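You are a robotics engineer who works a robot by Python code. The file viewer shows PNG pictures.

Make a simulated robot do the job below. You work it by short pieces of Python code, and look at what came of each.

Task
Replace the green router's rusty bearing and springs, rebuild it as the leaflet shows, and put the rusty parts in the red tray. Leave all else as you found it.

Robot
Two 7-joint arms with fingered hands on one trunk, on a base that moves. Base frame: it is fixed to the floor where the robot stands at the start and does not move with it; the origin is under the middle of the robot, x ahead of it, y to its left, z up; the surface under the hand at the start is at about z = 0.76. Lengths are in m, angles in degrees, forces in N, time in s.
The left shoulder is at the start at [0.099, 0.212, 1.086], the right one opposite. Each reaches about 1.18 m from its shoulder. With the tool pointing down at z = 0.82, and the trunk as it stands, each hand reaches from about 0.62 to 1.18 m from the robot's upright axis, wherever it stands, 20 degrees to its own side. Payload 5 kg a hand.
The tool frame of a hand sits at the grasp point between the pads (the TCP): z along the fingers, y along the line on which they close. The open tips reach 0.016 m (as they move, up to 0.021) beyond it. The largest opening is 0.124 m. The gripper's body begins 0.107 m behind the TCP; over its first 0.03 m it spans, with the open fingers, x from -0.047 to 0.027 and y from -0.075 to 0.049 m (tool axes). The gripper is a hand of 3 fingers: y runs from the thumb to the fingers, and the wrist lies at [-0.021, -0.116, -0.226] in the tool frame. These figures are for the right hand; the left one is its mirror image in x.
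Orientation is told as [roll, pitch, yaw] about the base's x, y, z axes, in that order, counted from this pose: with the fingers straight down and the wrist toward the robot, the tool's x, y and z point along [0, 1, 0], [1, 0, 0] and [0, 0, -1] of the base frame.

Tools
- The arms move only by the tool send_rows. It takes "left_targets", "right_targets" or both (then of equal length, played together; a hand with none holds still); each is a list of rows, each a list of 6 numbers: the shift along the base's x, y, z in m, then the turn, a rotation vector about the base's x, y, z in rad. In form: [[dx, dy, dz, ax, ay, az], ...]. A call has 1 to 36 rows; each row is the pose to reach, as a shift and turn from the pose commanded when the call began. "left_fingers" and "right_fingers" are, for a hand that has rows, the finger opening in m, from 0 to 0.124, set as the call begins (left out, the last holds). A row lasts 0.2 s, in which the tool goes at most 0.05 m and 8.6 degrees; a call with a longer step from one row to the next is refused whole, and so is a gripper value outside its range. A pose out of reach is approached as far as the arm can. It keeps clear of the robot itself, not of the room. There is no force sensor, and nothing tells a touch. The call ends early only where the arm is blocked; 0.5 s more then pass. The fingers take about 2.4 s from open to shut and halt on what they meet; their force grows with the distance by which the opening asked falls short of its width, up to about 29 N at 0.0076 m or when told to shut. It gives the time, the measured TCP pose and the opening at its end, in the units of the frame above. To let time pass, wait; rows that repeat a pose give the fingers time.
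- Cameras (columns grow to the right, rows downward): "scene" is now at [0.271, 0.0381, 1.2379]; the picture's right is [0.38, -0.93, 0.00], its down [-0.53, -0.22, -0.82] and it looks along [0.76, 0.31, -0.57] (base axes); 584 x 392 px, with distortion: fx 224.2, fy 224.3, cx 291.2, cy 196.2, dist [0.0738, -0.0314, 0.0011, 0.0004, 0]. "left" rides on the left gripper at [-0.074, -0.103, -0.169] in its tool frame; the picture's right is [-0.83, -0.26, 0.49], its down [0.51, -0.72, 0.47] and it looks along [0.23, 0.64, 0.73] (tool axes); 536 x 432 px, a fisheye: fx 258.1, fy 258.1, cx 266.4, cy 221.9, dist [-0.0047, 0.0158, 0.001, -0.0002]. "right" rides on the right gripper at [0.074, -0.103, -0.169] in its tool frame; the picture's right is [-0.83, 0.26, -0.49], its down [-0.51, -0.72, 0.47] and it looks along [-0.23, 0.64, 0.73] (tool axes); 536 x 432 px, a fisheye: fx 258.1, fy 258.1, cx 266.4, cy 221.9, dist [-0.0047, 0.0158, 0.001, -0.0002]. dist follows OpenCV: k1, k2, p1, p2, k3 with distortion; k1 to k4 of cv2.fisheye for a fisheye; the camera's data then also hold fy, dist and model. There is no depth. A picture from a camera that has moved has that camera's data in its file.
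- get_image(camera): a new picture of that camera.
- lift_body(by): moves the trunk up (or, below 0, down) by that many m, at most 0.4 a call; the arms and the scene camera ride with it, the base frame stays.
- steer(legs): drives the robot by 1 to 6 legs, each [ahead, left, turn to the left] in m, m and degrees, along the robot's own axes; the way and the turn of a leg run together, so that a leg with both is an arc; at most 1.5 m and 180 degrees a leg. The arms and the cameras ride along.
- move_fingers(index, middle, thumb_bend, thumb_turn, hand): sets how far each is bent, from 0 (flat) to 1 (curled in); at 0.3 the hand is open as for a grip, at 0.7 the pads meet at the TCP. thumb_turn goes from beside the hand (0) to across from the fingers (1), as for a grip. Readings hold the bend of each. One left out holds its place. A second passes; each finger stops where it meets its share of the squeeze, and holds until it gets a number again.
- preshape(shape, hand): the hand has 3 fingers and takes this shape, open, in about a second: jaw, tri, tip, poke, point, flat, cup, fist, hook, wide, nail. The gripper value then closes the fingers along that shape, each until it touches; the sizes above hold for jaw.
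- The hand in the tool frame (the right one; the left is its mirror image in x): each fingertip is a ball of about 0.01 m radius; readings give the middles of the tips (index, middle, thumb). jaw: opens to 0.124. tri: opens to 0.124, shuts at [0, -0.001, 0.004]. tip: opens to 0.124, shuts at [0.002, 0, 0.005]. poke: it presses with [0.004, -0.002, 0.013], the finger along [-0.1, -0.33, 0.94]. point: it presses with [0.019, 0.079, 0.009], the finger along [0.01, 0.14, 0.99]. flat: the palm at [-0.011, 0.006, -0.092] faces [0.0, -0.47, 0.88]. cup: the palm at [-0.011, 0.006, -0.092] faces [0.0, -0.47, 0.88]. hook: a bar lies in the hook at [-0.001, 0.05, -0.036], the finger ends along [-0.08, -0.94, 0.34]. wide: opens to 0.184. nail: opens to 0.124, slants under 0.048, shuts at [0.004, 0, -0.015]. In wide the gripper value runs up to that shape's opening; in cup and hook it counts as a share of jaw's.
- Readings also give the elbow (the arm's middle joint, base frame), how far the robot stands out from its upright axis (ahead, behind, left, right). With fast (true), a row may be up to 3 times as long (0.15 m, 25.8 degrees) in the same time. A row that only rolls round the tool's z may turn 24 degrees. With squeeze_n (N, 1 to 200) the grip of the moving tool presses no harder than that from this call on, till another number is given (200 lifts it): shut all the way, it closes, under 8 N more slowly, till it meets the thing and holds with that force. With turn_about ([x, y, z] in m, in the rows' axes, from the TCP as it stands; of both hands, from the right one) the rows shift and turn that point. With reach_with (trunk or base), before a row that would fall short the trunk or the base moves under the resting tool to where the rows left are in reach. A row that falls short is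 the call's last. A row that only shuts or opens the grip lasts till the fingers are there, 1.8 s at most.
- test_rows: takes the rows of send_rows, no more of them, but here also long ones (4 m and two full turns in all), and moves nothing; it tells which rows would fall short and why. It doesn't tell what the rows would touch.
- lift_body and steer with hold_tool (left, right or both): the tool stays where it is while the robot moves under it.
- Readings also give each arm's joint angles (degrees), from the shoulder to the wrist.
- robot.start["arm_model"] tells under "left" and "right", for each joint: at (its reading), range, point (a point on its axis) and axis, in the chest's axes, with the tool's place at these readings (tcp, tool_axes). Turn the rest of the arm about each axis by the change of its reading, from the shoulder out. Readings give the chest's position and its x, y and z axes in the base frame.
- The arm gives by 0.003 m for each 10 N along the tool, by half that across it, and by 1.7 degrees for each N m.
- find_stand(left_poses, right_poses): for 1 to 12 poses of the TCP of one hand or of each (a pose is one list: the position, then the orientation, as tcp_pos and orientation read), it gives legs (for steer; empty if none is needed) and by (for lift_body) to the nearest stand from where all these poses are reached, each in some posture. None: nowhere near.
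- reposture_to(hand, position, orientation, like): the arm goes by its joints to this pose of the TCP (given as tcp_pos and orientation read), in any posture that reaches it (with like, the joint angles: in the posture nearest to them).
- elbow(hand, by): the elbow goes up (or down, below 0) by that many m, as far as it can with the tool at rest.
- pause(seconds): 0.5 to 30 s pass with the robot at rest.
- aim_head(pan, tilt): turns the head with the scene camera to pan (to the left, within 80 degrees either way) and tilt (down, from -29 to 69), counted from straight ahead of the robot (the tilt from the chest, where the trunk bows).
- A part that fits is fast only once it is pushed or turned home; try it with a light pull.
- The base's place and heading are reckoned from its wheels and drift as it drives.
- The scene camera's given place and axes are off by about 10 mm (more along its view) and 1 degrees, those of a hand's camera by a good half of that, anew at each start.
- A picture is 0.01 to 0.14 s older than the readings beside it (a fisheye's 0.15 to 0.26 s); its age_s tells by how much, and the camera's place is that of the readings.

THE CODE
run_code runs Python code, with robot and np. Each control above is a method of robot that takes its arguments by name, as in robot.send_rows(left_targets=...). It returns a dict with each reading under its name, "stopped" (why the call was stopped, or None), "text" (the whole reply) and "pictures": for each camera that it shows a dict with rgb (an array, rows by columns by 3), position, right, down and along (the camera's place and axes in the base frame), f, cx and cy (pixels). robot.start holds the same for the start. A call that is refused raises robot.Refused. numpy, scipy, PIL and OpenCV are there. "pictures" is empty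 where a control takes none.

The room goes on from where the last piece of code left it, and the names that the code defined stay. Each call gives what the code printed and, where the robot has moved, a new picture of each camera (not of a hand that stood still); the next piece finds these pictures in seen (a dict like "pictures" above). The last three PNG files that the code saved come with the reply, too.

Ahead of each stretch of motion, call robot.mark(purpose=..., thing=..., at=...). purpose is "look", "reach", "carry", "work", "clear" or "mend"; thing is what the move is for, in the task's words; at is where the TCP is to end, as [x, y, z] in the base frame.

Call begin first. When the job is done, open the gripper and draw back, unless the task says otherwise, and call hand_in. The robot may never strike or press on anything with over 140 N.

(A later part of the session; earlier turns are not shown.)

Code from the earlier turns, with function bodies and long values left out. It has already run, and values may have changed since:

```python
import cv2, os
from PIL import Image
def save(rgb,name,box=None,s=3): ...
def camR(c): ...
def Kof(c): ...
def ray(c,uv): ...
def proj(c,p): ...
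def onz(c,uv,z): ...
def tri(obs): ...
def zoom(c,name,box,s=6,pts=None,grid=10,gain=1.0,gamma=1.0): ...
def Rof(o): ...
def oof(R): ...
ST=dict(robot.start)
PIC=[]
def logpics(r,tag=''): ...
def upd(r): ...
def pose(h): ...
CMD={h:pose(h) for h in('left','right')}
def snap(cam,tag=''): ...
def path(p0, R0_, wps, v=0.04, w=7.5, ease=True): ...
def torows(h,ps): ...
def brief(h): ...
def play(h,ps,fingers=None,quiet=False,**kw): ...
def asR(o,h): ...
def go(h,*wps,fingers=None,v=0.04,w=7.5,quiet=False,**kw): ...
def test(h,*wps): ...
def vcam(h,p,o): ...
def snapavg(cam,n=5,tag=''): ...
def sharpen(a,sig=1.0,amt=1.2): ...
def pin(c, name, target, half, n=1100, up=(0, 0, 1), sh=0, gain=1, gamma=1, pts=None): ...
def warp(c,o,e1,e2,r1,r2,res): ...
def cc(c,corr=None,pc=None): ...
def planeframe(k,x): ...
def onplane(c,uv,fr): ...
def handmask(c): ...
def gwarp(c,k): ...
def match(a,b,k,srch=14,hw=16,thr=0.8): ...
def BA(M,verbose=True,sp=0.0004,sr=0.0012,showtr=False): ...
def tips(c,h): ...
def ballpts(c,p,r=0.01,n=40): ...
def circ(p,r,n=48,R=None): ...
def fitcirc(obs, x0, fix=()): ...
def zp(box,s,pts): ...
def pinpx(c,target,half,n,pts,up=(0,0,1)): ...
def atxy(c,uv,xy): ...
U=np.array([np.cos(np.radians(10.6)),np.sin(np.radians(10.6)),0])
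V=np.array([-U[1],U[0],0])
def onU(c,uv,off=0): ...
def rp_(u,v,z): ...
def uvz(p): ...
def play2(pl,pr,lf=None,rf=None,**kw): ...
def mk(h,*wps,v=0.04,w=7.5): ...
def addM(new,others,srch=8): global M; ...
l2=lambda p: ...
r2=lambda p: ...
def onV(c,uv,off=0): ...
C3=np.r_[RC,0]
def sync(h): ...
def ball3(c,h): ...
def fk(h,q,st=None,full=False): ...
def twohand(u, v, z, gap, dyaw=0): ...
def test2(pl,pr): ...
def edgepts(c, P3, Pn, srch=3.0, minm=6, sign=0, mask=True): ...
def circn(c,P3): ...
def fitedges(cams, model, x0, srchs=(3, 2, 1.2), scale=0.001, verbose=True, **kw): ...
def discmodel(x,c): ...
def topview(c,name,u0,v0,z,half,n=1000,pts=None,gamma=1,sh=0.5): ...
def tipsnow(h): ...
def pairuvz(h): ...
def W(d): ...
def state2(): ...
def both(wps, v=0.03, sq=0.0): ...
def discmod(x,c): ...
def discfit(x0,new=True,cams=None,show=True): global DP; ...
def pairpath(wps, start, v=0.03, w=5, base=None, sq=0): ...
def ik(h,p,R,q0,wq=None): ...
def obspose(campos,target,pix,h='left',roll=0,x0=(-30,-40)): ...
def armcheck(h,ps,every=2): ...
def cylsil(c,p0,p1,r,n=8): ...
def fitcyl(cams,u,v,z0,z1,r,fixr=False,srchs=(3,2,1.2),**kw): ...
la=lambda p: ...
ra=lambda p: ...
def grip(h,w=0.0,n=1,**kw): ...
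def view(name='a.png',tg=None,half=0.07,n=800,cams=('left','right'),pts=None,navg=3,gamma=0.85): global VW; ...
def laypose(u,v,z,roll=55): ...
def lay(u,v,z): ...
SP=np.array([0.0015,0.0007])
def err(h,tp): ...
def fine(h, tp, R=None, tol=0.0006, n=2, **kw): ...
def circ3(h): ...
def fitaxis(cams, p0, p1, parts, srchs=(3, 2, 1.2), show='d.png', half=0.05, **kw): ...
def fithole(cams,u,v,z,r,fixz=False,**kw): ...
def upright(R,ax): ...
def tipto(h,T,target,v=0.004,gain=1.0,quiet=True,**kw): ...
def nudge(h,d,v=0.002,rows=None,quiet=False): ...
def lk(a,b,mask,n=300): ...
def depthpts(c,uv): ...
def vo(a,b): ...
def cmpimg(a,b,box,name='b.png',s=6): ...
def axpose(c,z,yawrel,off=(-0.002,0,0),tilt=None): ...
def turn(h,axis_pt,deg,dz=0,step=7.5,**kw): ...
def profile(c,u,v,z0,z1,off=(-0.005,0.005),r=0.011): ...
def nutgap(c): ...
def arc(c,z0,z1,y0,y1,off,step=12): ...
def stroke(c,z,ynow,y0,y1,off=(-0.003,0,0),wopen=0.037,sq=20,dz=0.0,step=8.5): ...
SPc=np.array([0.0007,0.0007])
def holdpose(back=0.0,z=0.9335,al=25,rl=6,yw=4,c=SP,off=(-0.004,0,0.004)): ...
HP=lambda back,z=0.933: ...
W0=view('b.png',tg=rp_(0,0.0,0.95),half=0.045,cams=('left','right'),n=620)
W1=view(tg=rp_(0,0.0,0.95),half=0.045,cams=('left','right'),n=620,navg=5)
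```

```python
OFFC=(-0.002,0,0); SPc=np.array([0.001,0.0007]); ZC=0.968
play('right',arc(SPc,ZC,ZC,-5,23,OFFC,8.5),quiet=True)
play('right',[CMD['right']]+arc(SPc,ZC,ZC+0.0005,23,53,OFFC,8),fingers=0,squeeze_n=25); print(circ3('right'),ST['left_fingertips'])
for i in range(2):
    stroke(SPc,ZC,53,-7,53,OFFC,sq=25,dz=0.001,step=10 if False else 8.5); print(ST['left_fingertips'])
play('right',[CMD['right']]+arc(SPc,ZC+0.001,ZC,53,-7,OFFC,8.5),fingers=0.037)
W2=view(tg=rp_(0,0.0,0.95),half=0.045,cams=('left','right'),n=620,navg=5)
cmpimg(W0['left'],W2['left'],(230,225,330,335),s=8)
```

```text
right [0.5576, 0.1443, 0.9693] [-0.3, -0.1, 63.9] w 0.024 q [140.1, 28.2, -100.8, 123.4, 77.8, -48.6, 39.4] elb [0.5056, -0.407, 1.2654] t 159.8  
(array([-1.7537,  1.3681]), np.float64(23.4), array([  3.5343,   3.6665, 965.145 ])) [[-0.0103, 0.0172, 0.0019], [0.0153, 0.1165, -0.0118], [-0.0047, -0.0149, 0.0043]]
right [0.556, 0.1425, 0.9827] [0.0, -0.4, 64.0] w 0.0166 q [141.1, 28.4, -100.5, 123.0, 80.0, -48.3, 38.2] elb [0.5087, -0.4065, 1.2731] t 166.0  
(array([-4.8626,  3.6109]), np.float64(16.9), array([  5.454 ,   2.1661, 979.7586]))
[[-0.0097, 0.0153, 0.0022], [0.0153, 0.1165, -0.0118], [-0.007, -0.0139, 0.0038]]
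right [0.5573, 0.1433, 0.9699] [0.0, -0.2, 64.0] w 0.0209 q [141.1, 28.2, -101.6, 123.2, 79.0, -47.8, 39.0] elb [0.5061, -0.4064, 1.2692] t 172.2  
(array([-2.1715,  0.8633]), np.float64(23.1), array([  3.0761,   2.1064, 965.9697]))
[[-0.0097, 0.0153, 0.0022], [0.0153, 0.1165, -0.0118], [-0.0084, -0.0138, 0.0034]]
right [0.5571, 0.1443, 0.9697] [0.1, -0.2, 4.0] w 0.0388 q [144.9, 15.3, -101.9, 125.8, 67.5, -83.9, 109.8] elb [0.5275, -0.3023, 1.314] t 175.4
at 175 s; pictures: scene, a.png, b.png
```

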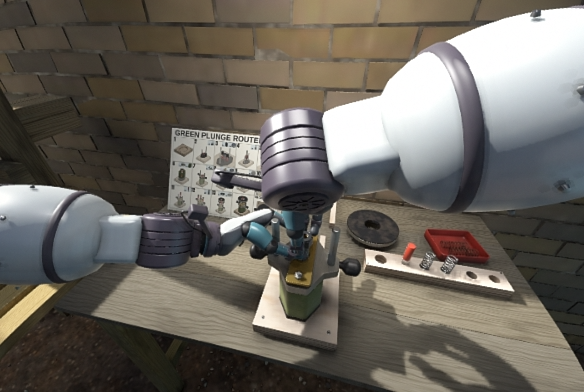

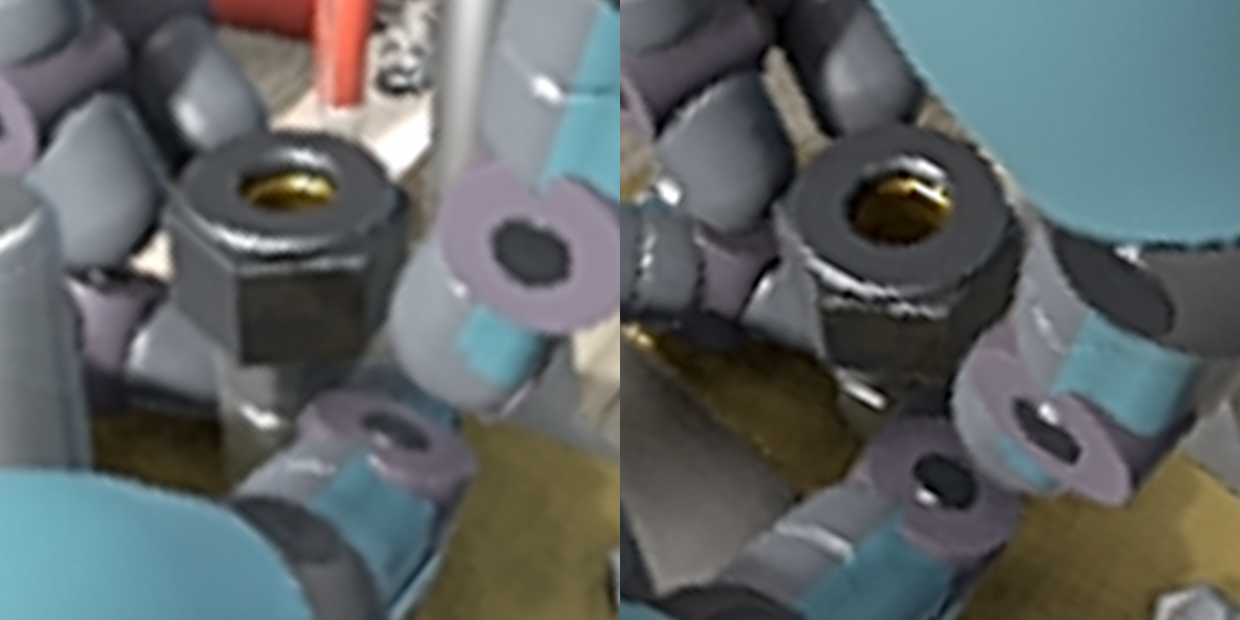

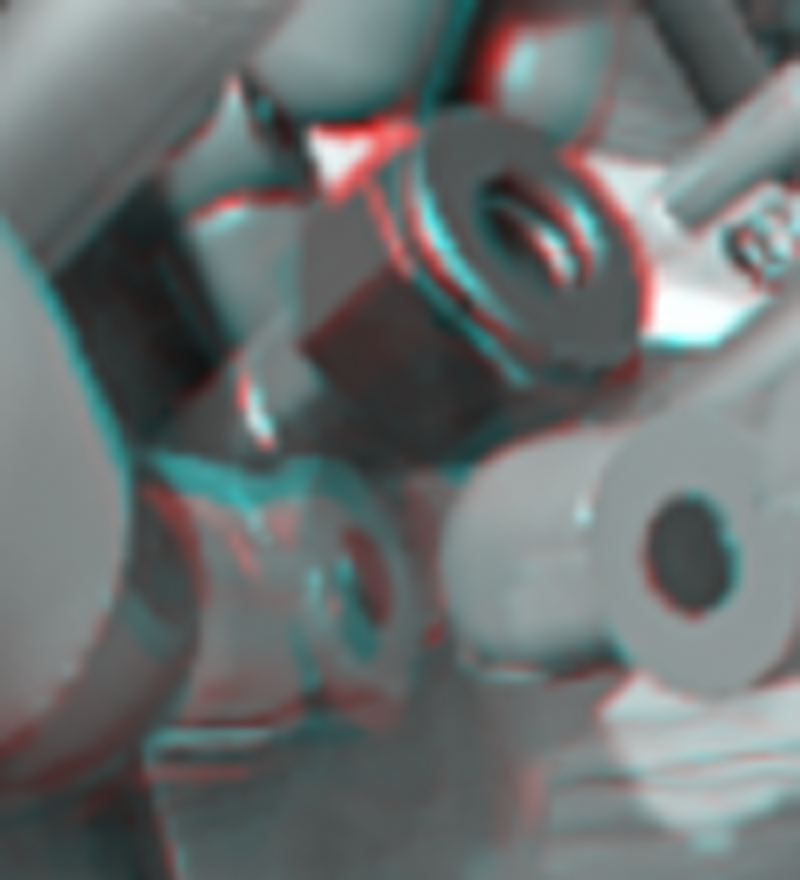

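```python
play('right',arc(SPc,ZC,0.966,-7,11,OFFC,8.5))
grip('right',0,squeeze_n=29); print(circ3('right'))
W3=view('b.png',tg=rp_(0,0.0,0.95),half=0.045,cams=('left','right'),n=620,navg=3)
z0=pose('right')[0][2]
nudge('right',(0,0,11),v=0.002); print(circ3('right'),ST['left_fingertips'],ST['left_tcp_pos'])
W4=view(tg=rp_(0,0.0,0.95),half=0.045,cams=('left','right'),n=620,navg=3)
cmpimg(W3['left'],W4['left'],(150,200,340,420),'c.png',s=5)
```

```text
right [0.5574, 0.1436, 0.9681] [0.1, -0.3, 21.8] w 0.0388 q [144.3, 20.2, -101.9, 127.4, 64.6, -72.8, 92.7] elb [0.5212, -0.345, 1.3018] t 176.5  
right [0.5574, 0.1437, 0.9678] [0.2, -0.3, 21.8] w 0.0286 q [144.2, 20.3, -101.9, 127.4, 64.6, -72.8, 92.8] elb [0.5223, -0.3417, 1.3012] t 177.8  
[[0.0081, 0.0242, 0.0054], [-0.0157, 0.0243, 0.0052], [0.0004, -0.0216, 0.0029]] give [0.3 0.5 1.8]
(array([-3.8907,  2.6686]), np.float64(24.6), array([  4.3754,  -0.2064, 963.3005]))
moved [-0.8  1.1  3.1] now [  0.2   4.1 970.9] [0.3, 0.1, 21.8] [0.0729, 0.0005, 1.1523]
(array([-4.1497,  2.907 ]), np.float64(22.7), array([  3.811 ,   0.6539, 966.8066])) [[-0.0097, 0.0153, 0.0022], [0.0153, 0.1165, -0.0118], [-0.0083, -0.0139, 0.0041]] [0.5579, 0.1467, 0.9302]
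at 180 s; pictures: scene, right, b.png, a.png, c.png
```

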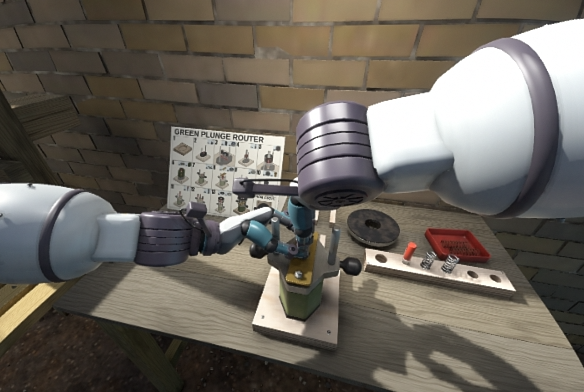

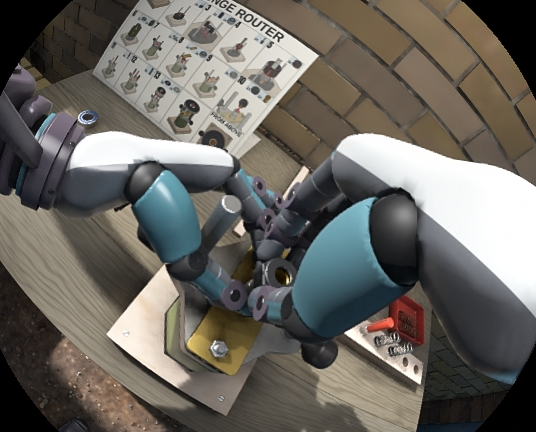

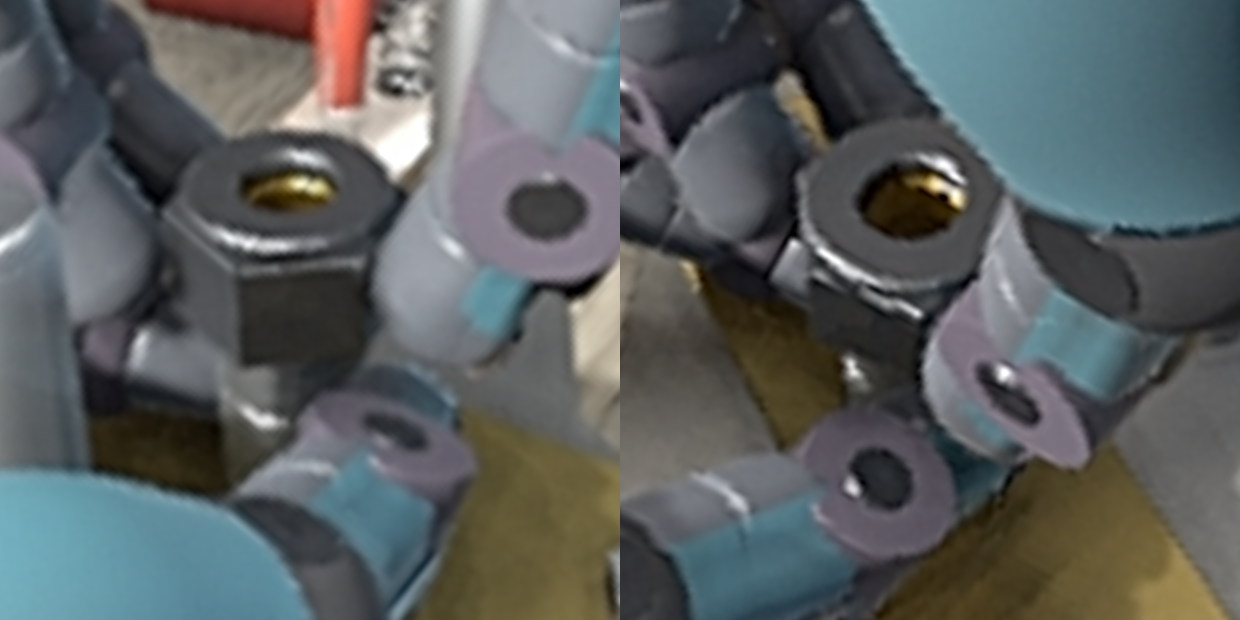

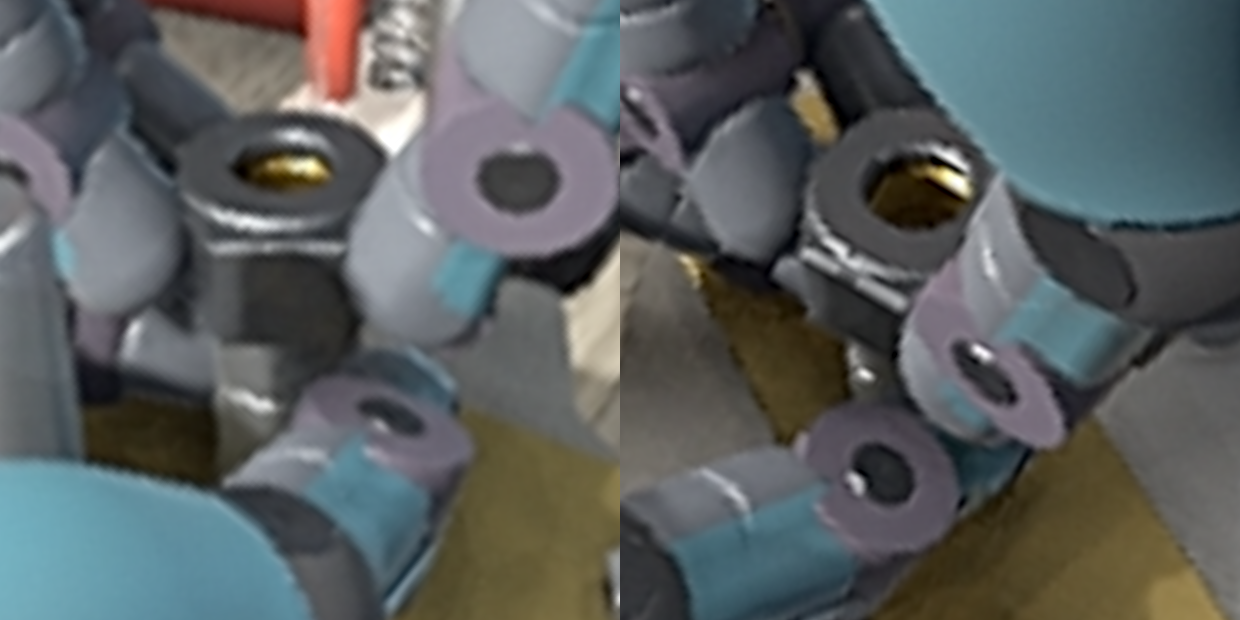

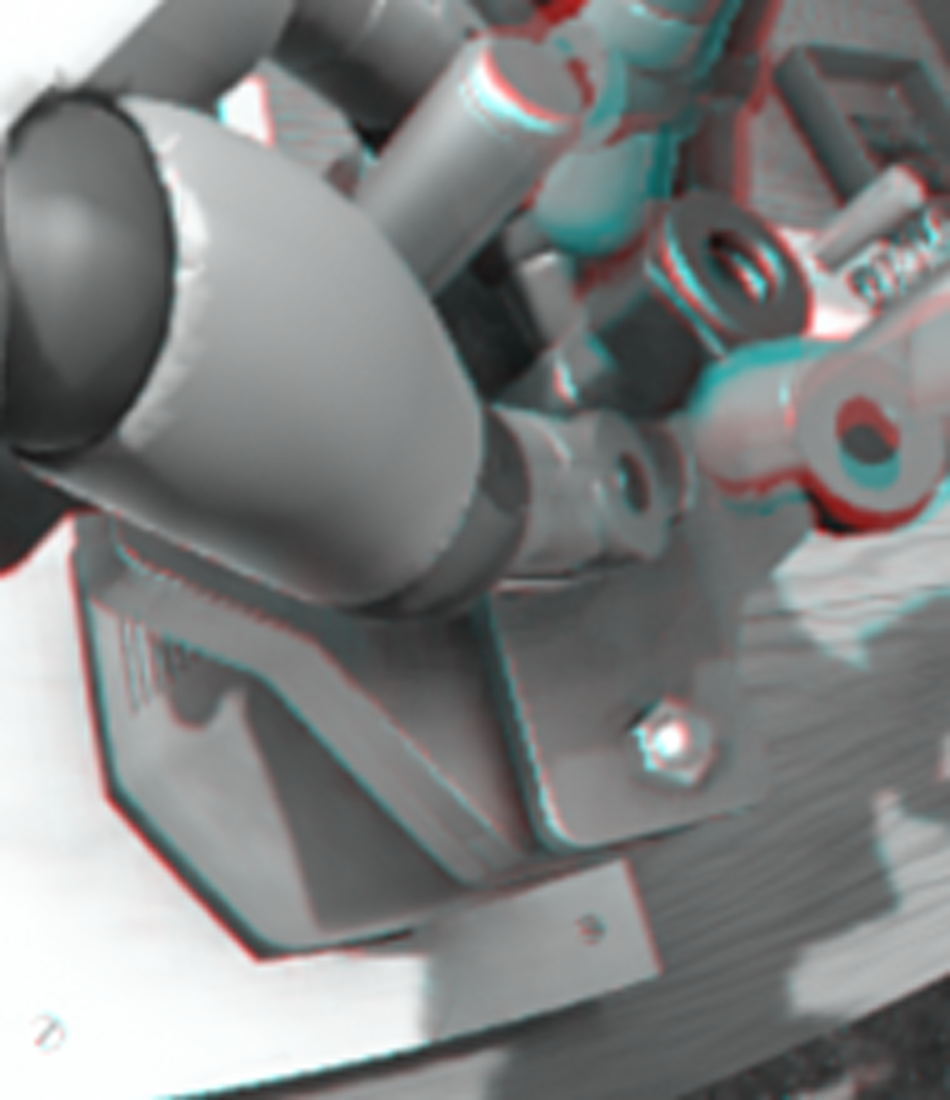

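```python
import inspect
VW=view('a.png',tg=rp_(0.0015,0.0007,0.945),half=0.06,n=700,cams=('left','right'))
c=snapavg('scene',3); pin(cc(c),'b.png',rp_(0.0015,0.0007,0.93),0.14,900,sh=0.6)
Image.fromarray(np.hstack([np.asarray(VW['left']['rgb']).astype(np.uint8),np.asarray(VW['right']['rgb']).astype(np.uint8)])).resize((2144,864)).save('c.png')
brief('left');brief('right'); print(ST['left_bend'],ST['left_fingertips'],ST['right_bend'],ST['right_fingertips'])
```

```text
left [0.5579, 0.1467, 0.9302] [-65.0, 3.5, 6.2] w 0.0155 q [125.4, 85.2, -113.9, 139.9, 19.8, -13.6, 134.0] elb [0.1616, 0.6878, 1.1313] t 179.4  
right [0.5564, 0.1446, 0.9709] [0.3, 0.1, 21.8] w 0.0232 q [144.4, 20.5, -101.4, 127.4, 65.4, -72.9, 92.3] elb [0.5167, -0.3437, 1.298] t 179.4  
[0.69, 0.08, 0.69, 0.98] [[-0.0097, 0.0153, 0.0022], [0.0153, 0.1165, -0.0118], [-0.0083, -0.0139, 0.0041]] [0.64, 0.61, 0.63, 1.0] [[0.0092, 0.0213, 0.0039], [-0.016, 0.0223, 0.0047], [0.0019, -0.019, 0.0036]]
at 180 s; pictures: a.png, b.png
```

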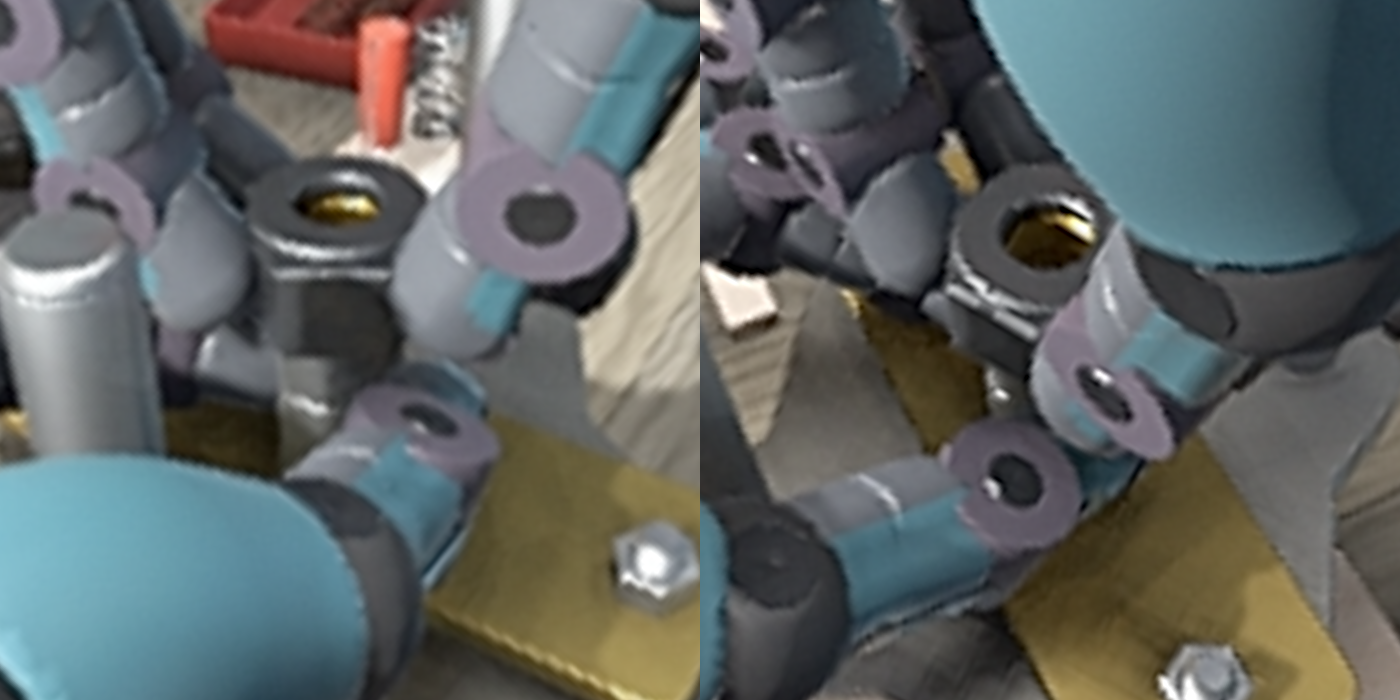

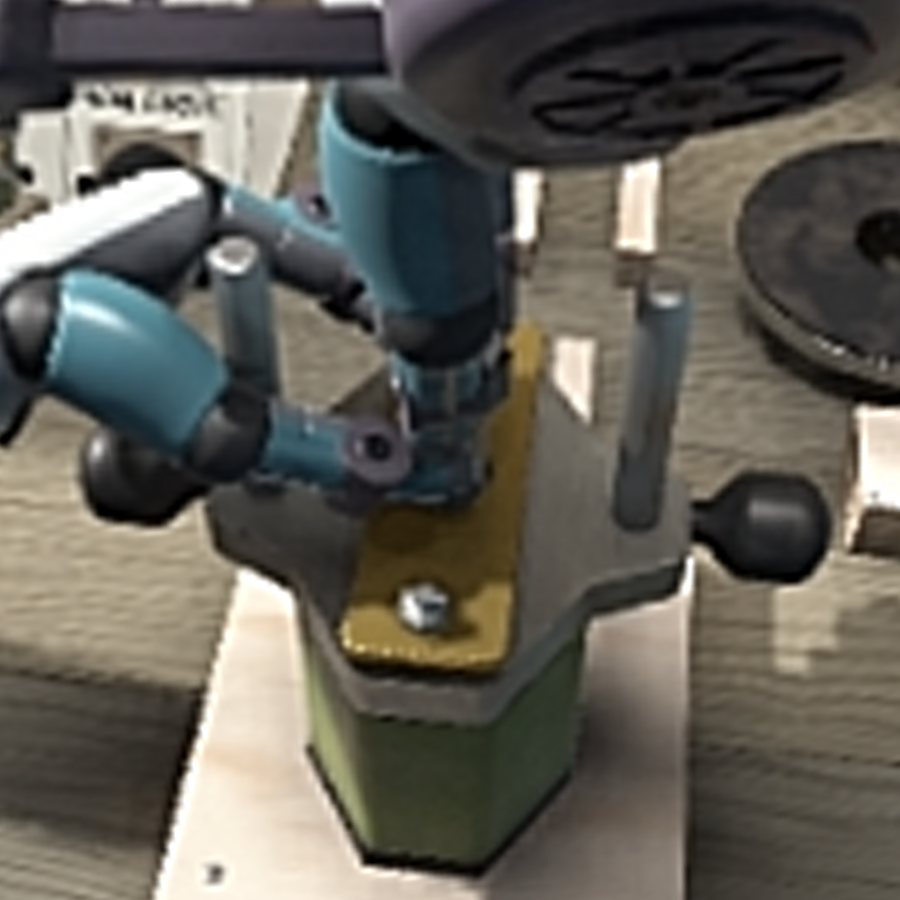

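```python
g=[k for k,v in globals().items() if isinstance(v,list) and len(v)>20 and isinstance(v[0],dict)]
print(g)
L=globals()[g[0]]
for i,c in enumerate(L):
    print(i,c.get('cam'),c.get('tag'),c['st']['clock'] if 'st' in c else None,np.round(uvz(c['position']),3),end=' | ')
```

```text
['PIC']
0 scene start 0.0 [-0.3   -0.048  1.238] | 1 right start 0.0 [-0.001 -0.156  1.204] | 2 left start 0.0 [-0.032  0.305  1.191] | 3 left leaf 1.7 [0.029 0.315 1.006] | 4 scene leaf 1.7 [-0.3   -0.048  1.238] | 5 left leaf 1.7 [0.029 0.315 1.006] | 6 scene leaf 1.7 [-0.3   -0.048  1.238] | 7 right leaf 1.7 [-0.001 -0.156  1.204] | 8 left  5.5 [-0.008  0.338  1.022] | 9 right  5.5 [-0.107  0.077  1.243] | 10 scene  5.5 [-0.3   -0.048  1.238] | 11 left  6.8 [-0.009  0.338  1.023] | 12 left  9.5 [-0.009  0.337  1.022] | 13 left  10.8 [-0.009  0.338  1.022] | 14 left  12.1 [-0.008  0.338  1.022] | 15 left  14.0 [-0.008  0.338  1.022] | 16 left  14.9 [-0.008  0.338  1.022] | 17 left  17.3 [-0.009  0.339  1.023] | 18 left  19.1 [-0.009  0.338  1.023] | 19 left  21.3 [-0.009  0.337  1.023] | 20 left  23.6 [-0.009  0.337  1.023] | 21 right  23.6 [-0.088  0.071  1.258] | 22 scene  23.6 [-0.3   -0.048  1.237] | 23 left  29.2 [0.077 0.137 1.222] | 24 right  29.2 [ 0.079 -0.136  1.225] | 25 scene  29.2 [-0.3   -0.048  1.236] | 26 scene  30.9 [-0.3   -0.048  1.238] | 27 left  30.9 [0.08  0.116 1.215] | 28 right  30.9 [ 0.078 -0.116  1.214] | 29 scene  30.9 [-0.3   -0.048  1.238] | 30 left  32.4 [0.08  0.116 1.224] | 31 right  32.4 [ 0.079 -0.115  1.222] | 32 scene  32.4 [-0.3   -0.048  1.237] | 33 left  33.3 [0.08  0.113 1.24 ] | 34 right  33.3 [ 0.08  -0.114  1.239] | 35 scene  33.3 [-0.3   -0.048  1.237] | 36 left  37.3 [0.213 0.049 1.25 ] | 37 right  37.3 [ 0.261 -0.175  1.248] | 38 scene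  37.3 [-0.3   -0.048  1.24 ] | 39 left  42.5 [ 0.308 -0.052  1.033] | 40 right  42.5 [ 0.393 -0.264  1.033] | 41 scene  42.5 [-0.299 -0.048  1.237] | 42 left  44.6 [ 0.306 -0.051  1.   ] | 43 right  44.6 [ 0.392 -0.264  1.   ] | 44 scene  44.6 [-0.3   -0.048  1.239] | 45 left  46.9 [ 0.3   -0.043  1.091] | 46 right  46.9 [ 0.396 -0.274  1.089] | 47 scene  46.9 [-0.3   -0.048  1.236] | 48 left  52.0 [-0.114  0.252  1.025] | 49 right  52.0 [-0.102  0.019  1.224] | 50 scene  52.0 [-0.299 -0.048  1.234] | 51 left  55.4 [-0.116  0.25   1.026] | 52 right  55.4 [-0.102  0.021  1.129] | 53 left  57.4 [-0.116  0.25   1.026] | 54 right  57.4 [-0.102  0.02   1.239] | 55 right  62.4 [ 0.187 -0.544  0.969] | 56 scene  62.4 [-0.3   -0.048  1.238] | 57 left  69.4 [-0.116  0.25   1.026] | 58 right  69.4 [-0.101  0.138  1.128] | 59 right  75.1 [ 0.157 -0.546  0.97 ] | 60 scene  75.1 [-0.3   -0.048  1.238] | 61 left  82.7 [-0.116  0.25   1.026] | 62 right  82.7 [-0.101  0.08   1.192] | 63 scene  82.7 [-0.3   -0.048  1.238] | 64 left  84.0 [-0.115  0.25   1.026] | 65 right  84.0 [-0.1    0.082  1.2  ] | 66 left  87.7 [-0.116  0.25   1.026] | 67 right  87.7 [-0.103  0.077  1.188] | 68 left  91.0 [-0.115  0.25   1.026] | 69 right  91.0 [-0.102  0.077  1.195] | 70 left  92.9 [-0.116  0.25   1.026] | 71 right  92.9 [-0.102  0.079  1.238] | 72 scene  92.9 [-0.3   -0.048  1.239] | 73 left  96.0 [-0.115  0.25   1.026] | 74 right  96.0 [ 0.031 -0.179  1.044] | 75 scene  96.0 [-0.3   -0.048  1.24 ] | 76 right  97.2 [ 0.029 -0.179  1.034] | 77 scene  97.2 [-0.3   -0.048  1.24 ] | 78 right  97.7 [ 0.03  -0.179  1.035] | 79 scene  97.7 [-0.301 -0.048  1.24 ] | 80 right  98.5 [ 0.031 -0.177  1.035] | 81 scene  98.5 [-0.301 -0.048  1.241] | 82 right  100.4 [ 0.033 -0.178  1.015] | 83 scene  100.4 [-0.301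 -0.048  1.241] | 84 scene  102.7 [-0.301 -0.048  1.241] | 85 right  102.7 [ 0.032 -0.178  1.01 ] | 86 left  105.6 [-0.116  0.25   1.026] | 87 right  105.6 [-0.019  0.128  1.202] | 88 scene  105.6 [-0.3   -0.048  1.238] | 89 left  108.6 [-0.116  0.25   1.026] | 90 right  108.6 [-0.049  0.118  1.132] | 91 left  110.8 [-0.115  0.25   1.026] | 92 right  110.8 [-0.117  0.047  1.134] | 93 left  112.1 [-0.115  0.249  1.025] | 94 right  112.1 [-0.119  0.047  1.136] | 95 left  113.4 [-0.114  0.249  1.025] | 96 right  113.4 [-0.118  0.048  1.139] | 97 left  116.2 [-0.114  0.25   1.025] | 98 right  116.2 [-0.124 -0.029  1.135] | 99 left  123.2 [-0.115  0.249  1.025] | 100 left  130.0 [-0.115  0.25   1.025] | 101 right  130.0 [-0.128  0.016  1.136] | 102 right  131.0 [-0.128  0.016  1.136] | 103 scene  131.0 [-0.299 -0.048  1.234] | 104 left  131.0 [-0.115  0.25   1.025] | 105 left  147.4 [-0.077  0.182  1.095] | 106 right  147.4 [-0.096  0.086  1.137] | 107 scene  147.4 [-0.315 -0.045  1.299] | 108 left  149.1 [-0.083  0.136  1.072] | 109 right  149.1 [-0.096  0.086  1.137] | 110 scene  149.1 [-0.315 -0.045  1.299] | 111 left  150.1 [-0.085  0.136  1.073] | 112 right  150.1 [-0.097  0.088  1.139] | 113 left  153.3 [-0.084  0.136  1.073] | 114 right  153.3 [-0.127 -0.028  1.138] | 115 left  156.5 [-0.083  0.136  1.073] | 116 right  156.5 [-0.098  0.084  1.139] | 117 left  175.4 [-0.084  0.136  1.071] | 118 right  175.4 [-0.093  0.089  1.137] | 119 left  177.8 [-0.084  0.136  1.071] | 120 right  177.8 [-0.115  0.056  1.136] | 121 left  179.4 [-0.084  0.138  1.073] | 122 right  179.4 [-0.115  0.055  1.139] | 123 left  179.4 [-0.084  0.138  1.073] | 124 right  179.4 [-0.115  0.055  1.139] | 125 scene  179.4 [-0.314 -0.045  1.297] |
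at 180 s; pictures: none, as the robot has not moved
```

```python
tg=rp_(0.0015,0.0007,0.94)
ims=[pin(cc(PIC[i]),None,tg,0.035,500,sh=0.6,gamma=0.75) for i in (48,73,86,91,93,97,99,104)]
Image.fromarray(np.vstack([np.hstack(ims[:4]),np.hstack(ims[4:])])).save('a.png')
ims=[pin(cc(PIC[i]),None,tg,0.035,500,sh=0.6,gamma=0.75) for i in (105,108,111,113,115,117,119,123)]
Image.fromarray(np.vstack([np.hstack(ims[:4]),np.hstack(ims[4:])])).save('b.png')
```

```text
at 180 s; pictures: a.png, b.png
```

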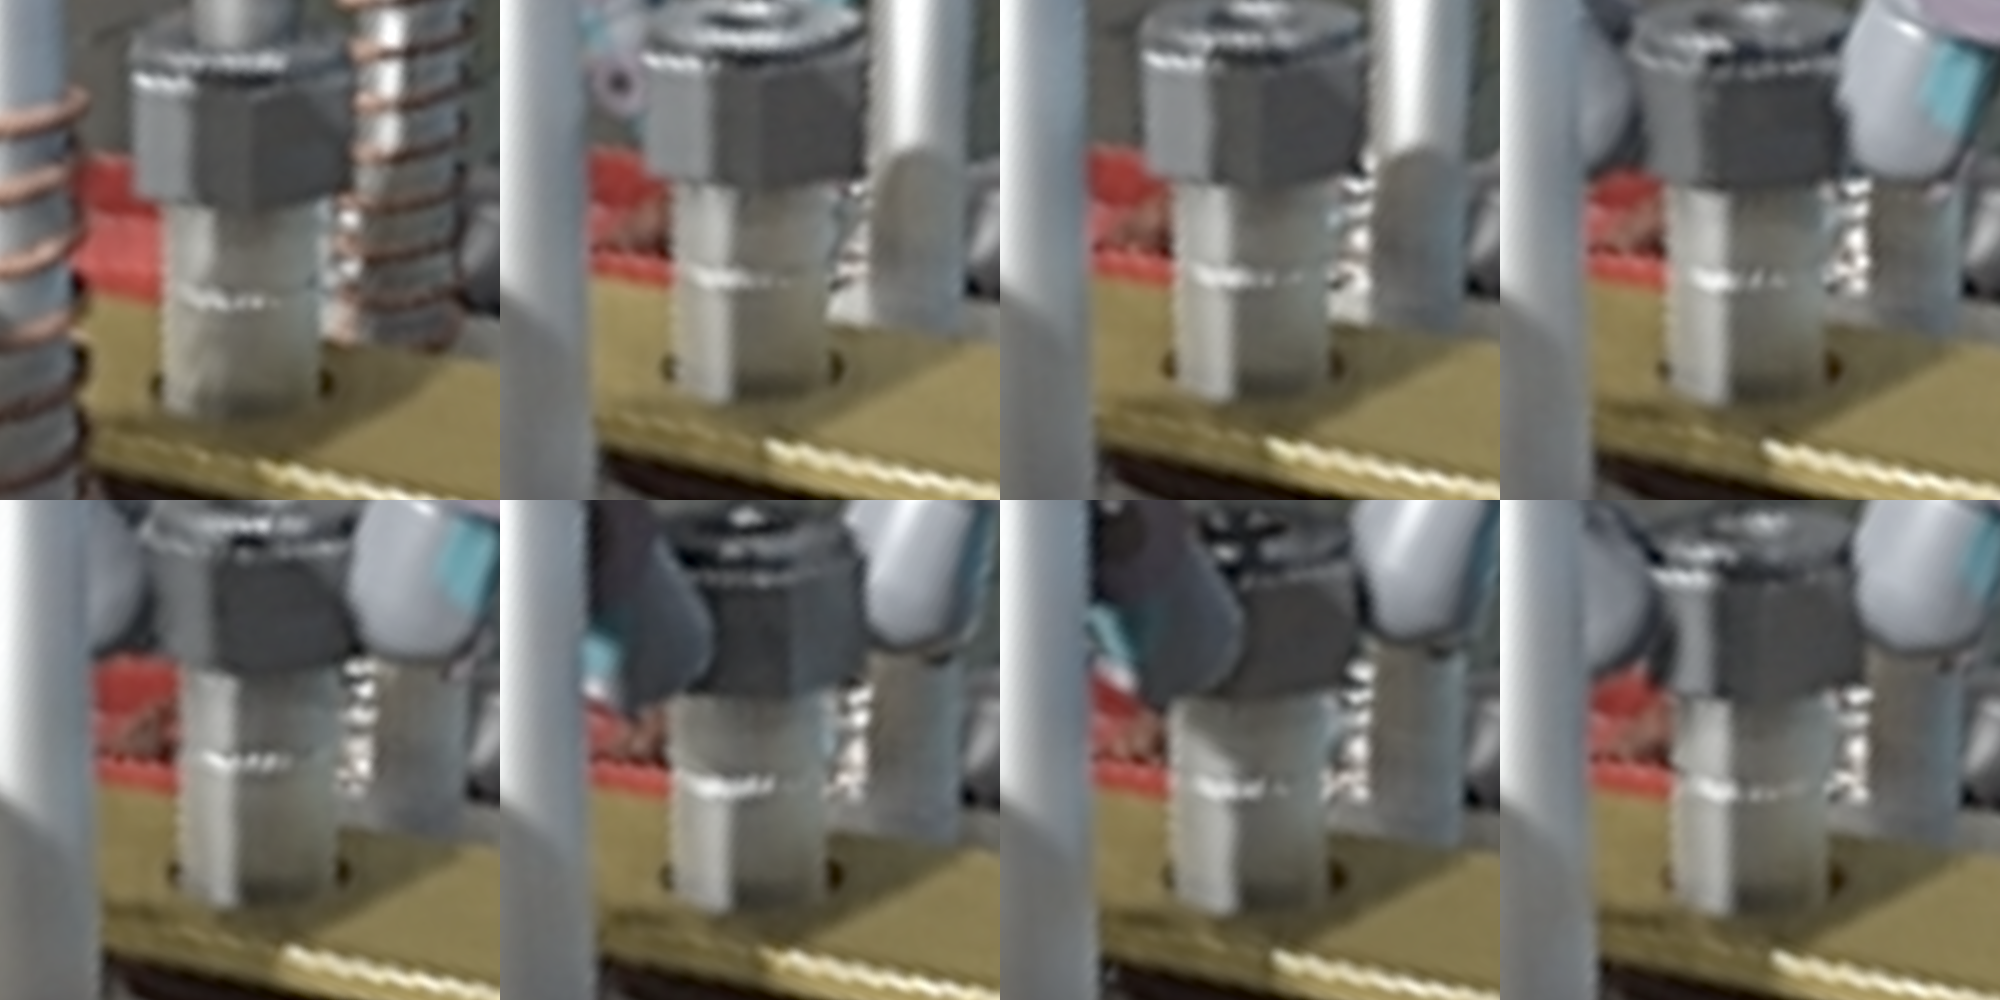

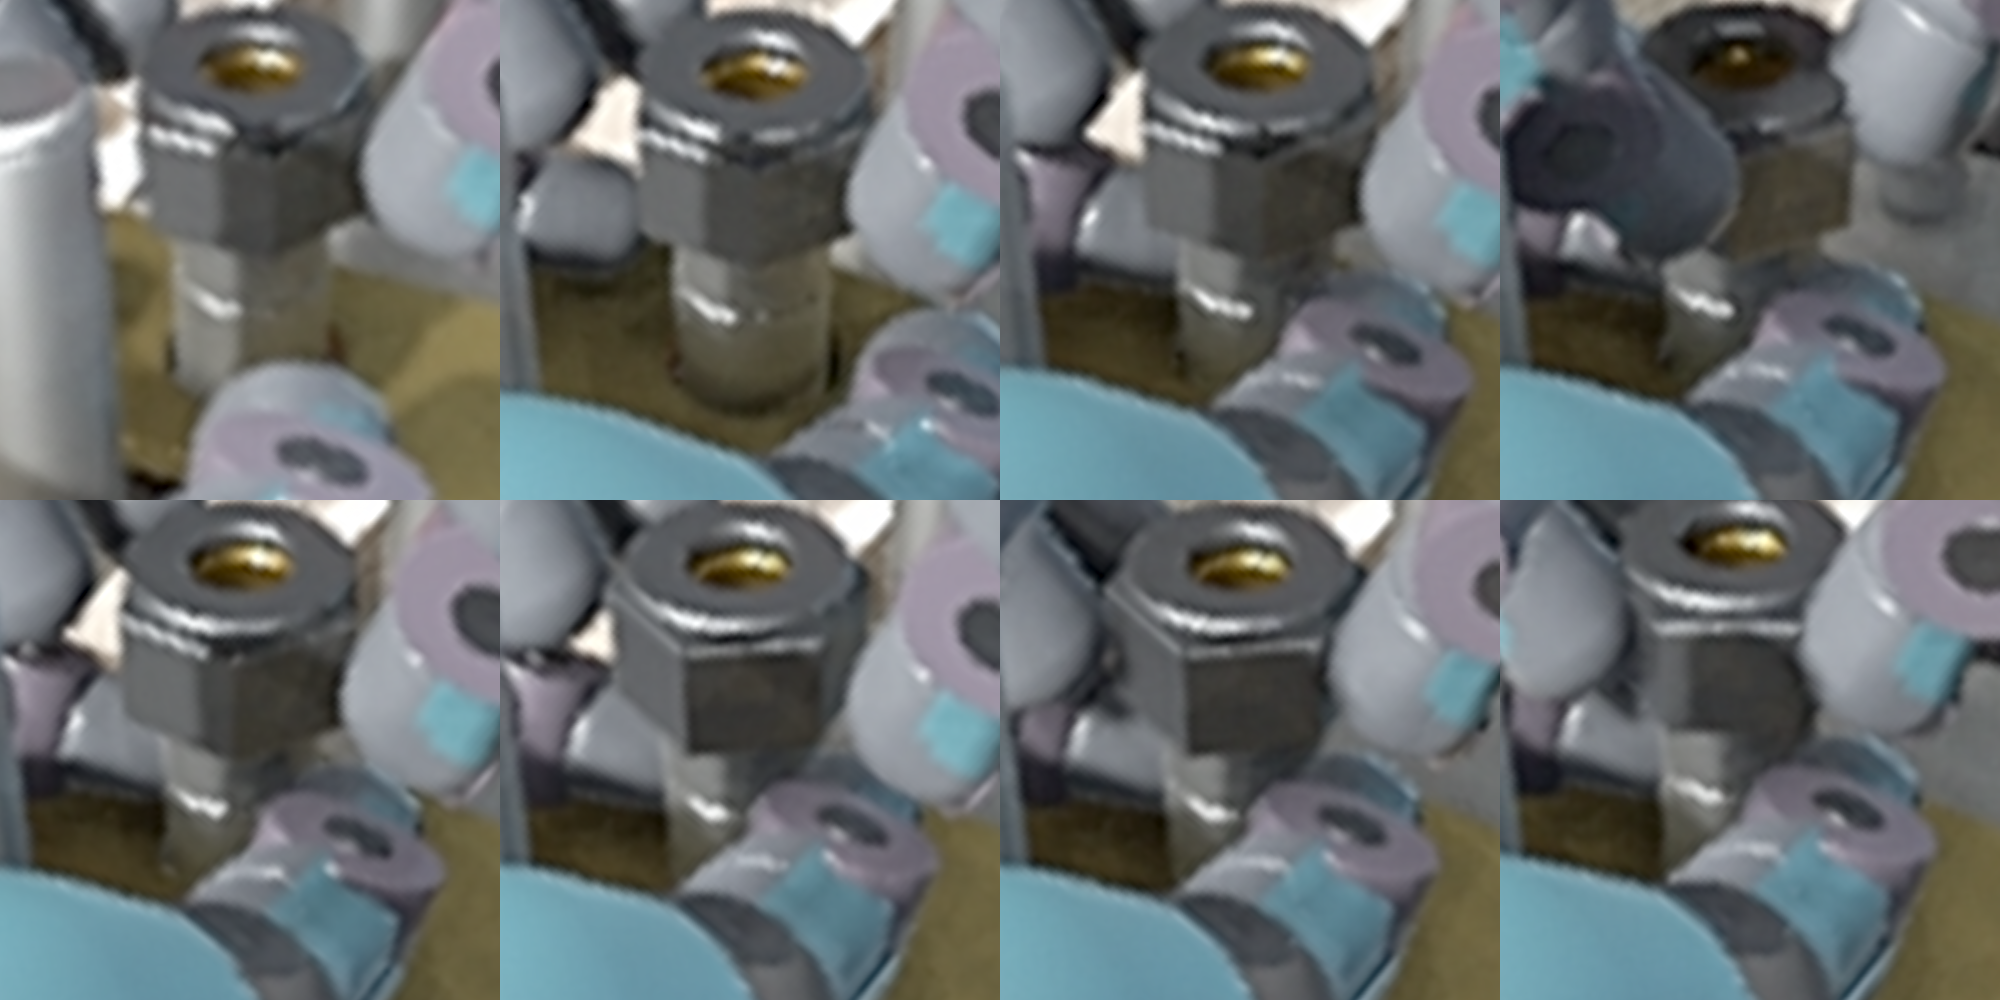

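```python
ims=[np.asarray(PIC[i]['rgb']).astype(np.uint8) for i in (8,11,13,15,17,19)]
Image.fromarray(np.vstack([np.hstack(ims[:3]),np.hstack(ims[3:])])).save('a.png')
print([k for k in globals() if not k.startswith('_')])
import os; print(sorted(os.listdir('.')))
```

```text
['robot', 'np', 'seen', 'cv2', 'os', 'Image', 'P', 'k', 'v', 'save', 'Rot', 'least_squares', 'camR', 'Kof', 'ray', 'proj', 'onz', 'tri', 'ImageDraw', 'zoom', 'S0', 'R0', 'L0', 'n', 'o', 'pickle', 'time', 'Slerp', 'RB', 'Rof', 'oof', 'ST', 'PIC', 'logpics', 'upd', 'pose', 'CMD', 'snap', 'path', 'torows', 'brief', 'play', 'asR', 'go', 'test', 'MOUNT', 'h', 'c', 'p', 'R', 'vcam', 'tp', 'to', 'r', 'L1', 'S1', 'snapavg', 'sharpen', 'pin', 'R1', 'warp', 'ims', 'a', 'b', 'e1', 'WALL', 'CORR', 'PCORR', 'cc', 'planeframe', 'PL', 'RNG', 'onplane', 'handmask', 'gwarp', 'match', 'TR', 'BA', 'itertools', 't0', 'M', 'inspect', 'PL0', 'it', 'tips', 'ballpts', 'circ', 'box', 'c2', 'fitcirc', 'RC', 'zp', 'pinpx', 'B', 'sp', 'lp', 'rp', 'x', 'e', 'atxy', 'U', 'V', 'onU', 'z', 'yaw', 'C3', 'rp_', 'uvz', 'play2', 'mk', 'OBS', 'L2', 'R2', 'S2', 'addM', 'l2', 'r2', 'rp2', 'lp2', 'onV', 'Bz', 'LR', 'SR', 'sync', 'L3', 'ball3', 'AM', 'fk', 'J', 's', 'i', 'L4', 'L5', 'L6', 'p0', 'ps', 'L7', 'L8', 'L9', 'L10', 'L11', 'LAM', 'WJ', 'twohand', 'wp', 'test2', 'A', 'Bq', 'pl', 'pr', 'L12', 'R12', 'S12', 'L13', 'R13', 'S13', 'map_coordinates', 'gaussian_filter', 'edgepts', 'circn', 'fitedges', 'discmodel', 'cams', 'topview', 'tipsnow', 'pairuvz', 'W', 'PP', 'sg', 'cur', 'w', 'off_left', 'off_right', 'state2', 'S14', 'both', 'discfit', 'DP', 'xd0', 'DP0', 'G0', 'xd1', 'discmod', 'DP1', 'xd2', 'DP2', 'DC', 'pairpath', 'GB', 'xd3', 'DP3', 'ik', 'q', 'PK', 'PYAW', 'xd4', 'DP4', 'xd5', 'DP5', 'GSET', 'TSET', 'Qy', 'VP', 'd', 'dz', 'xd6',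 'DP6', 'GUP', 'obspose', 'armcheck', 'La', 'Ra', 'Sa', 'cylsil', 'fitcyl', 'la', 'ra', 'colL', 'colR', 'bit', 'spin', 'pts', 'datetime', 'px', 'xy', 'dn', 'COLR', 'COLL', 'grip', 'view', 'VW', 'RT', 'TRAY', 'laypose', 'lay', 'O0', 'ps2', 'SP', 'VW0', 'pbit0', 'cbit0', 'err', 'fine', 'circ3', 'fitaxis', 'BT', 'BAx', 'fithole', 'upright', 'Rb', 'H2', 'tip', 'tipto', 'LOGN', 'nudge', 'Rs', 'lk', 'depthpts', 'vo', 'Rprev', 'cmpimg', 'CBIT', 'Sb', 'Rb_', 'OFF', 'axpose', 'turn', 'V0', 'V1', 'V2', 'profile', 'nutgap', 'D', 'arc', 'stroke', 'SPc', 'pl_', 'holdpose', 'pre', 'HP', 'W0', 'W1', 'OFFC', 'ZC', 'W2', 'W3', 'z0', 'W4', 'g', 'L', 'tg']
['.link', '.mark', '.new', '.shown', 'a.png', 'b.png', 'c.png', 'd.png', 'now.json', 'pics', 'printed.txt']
at 180 s; pictures: a.png
```

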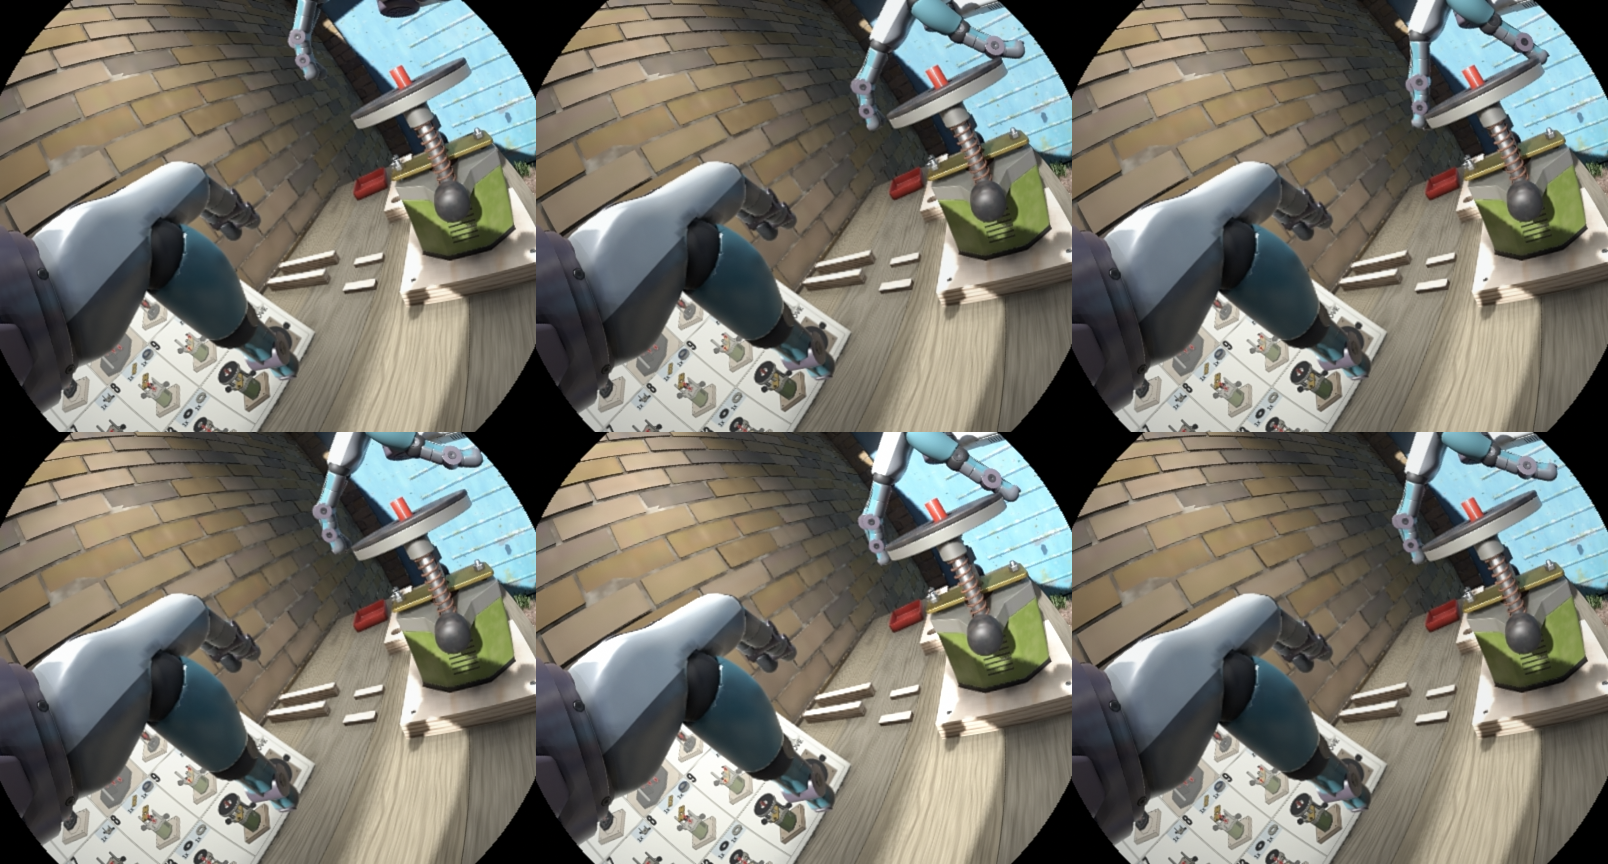

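```python
c=cc(PIC[5])
# leaflet plane: bottom edge u=0.235,z=0.761; top edge u=0.39,z=1.02
def leaf(c,name,v0,v1,s0,s1,n=1600):
    m=int(n*(s1-s0)*0.302/(v0-v1))
    vv,ss=np.meshgrid(np.linspace(v0,v1,n),np.linspace(s1,s0,m))
    X=C3+(0.235+0.155*ss)[...,None]*U+vv[...,None]*V+np.stack([0*ss,0*ss,0.761+0.259*ss],-1)
    uv=proj(c,X.reshape(-1,3)).reshape(m,n,2).astype(np.float32)
    im=cv2.remap(sharpen(c['rgb'],1.0,0.8),uv[...,0],uv[...,1],cv2.INTER_CUBIC)
    Image.fromarray(np.clip(im,0,255).astype(np.uint8)).save(name)
leaf(c,'a.png',0.58,0.11,-0.05,1.05,1800)
```

```text
at 180 s; pictures: a.png
```

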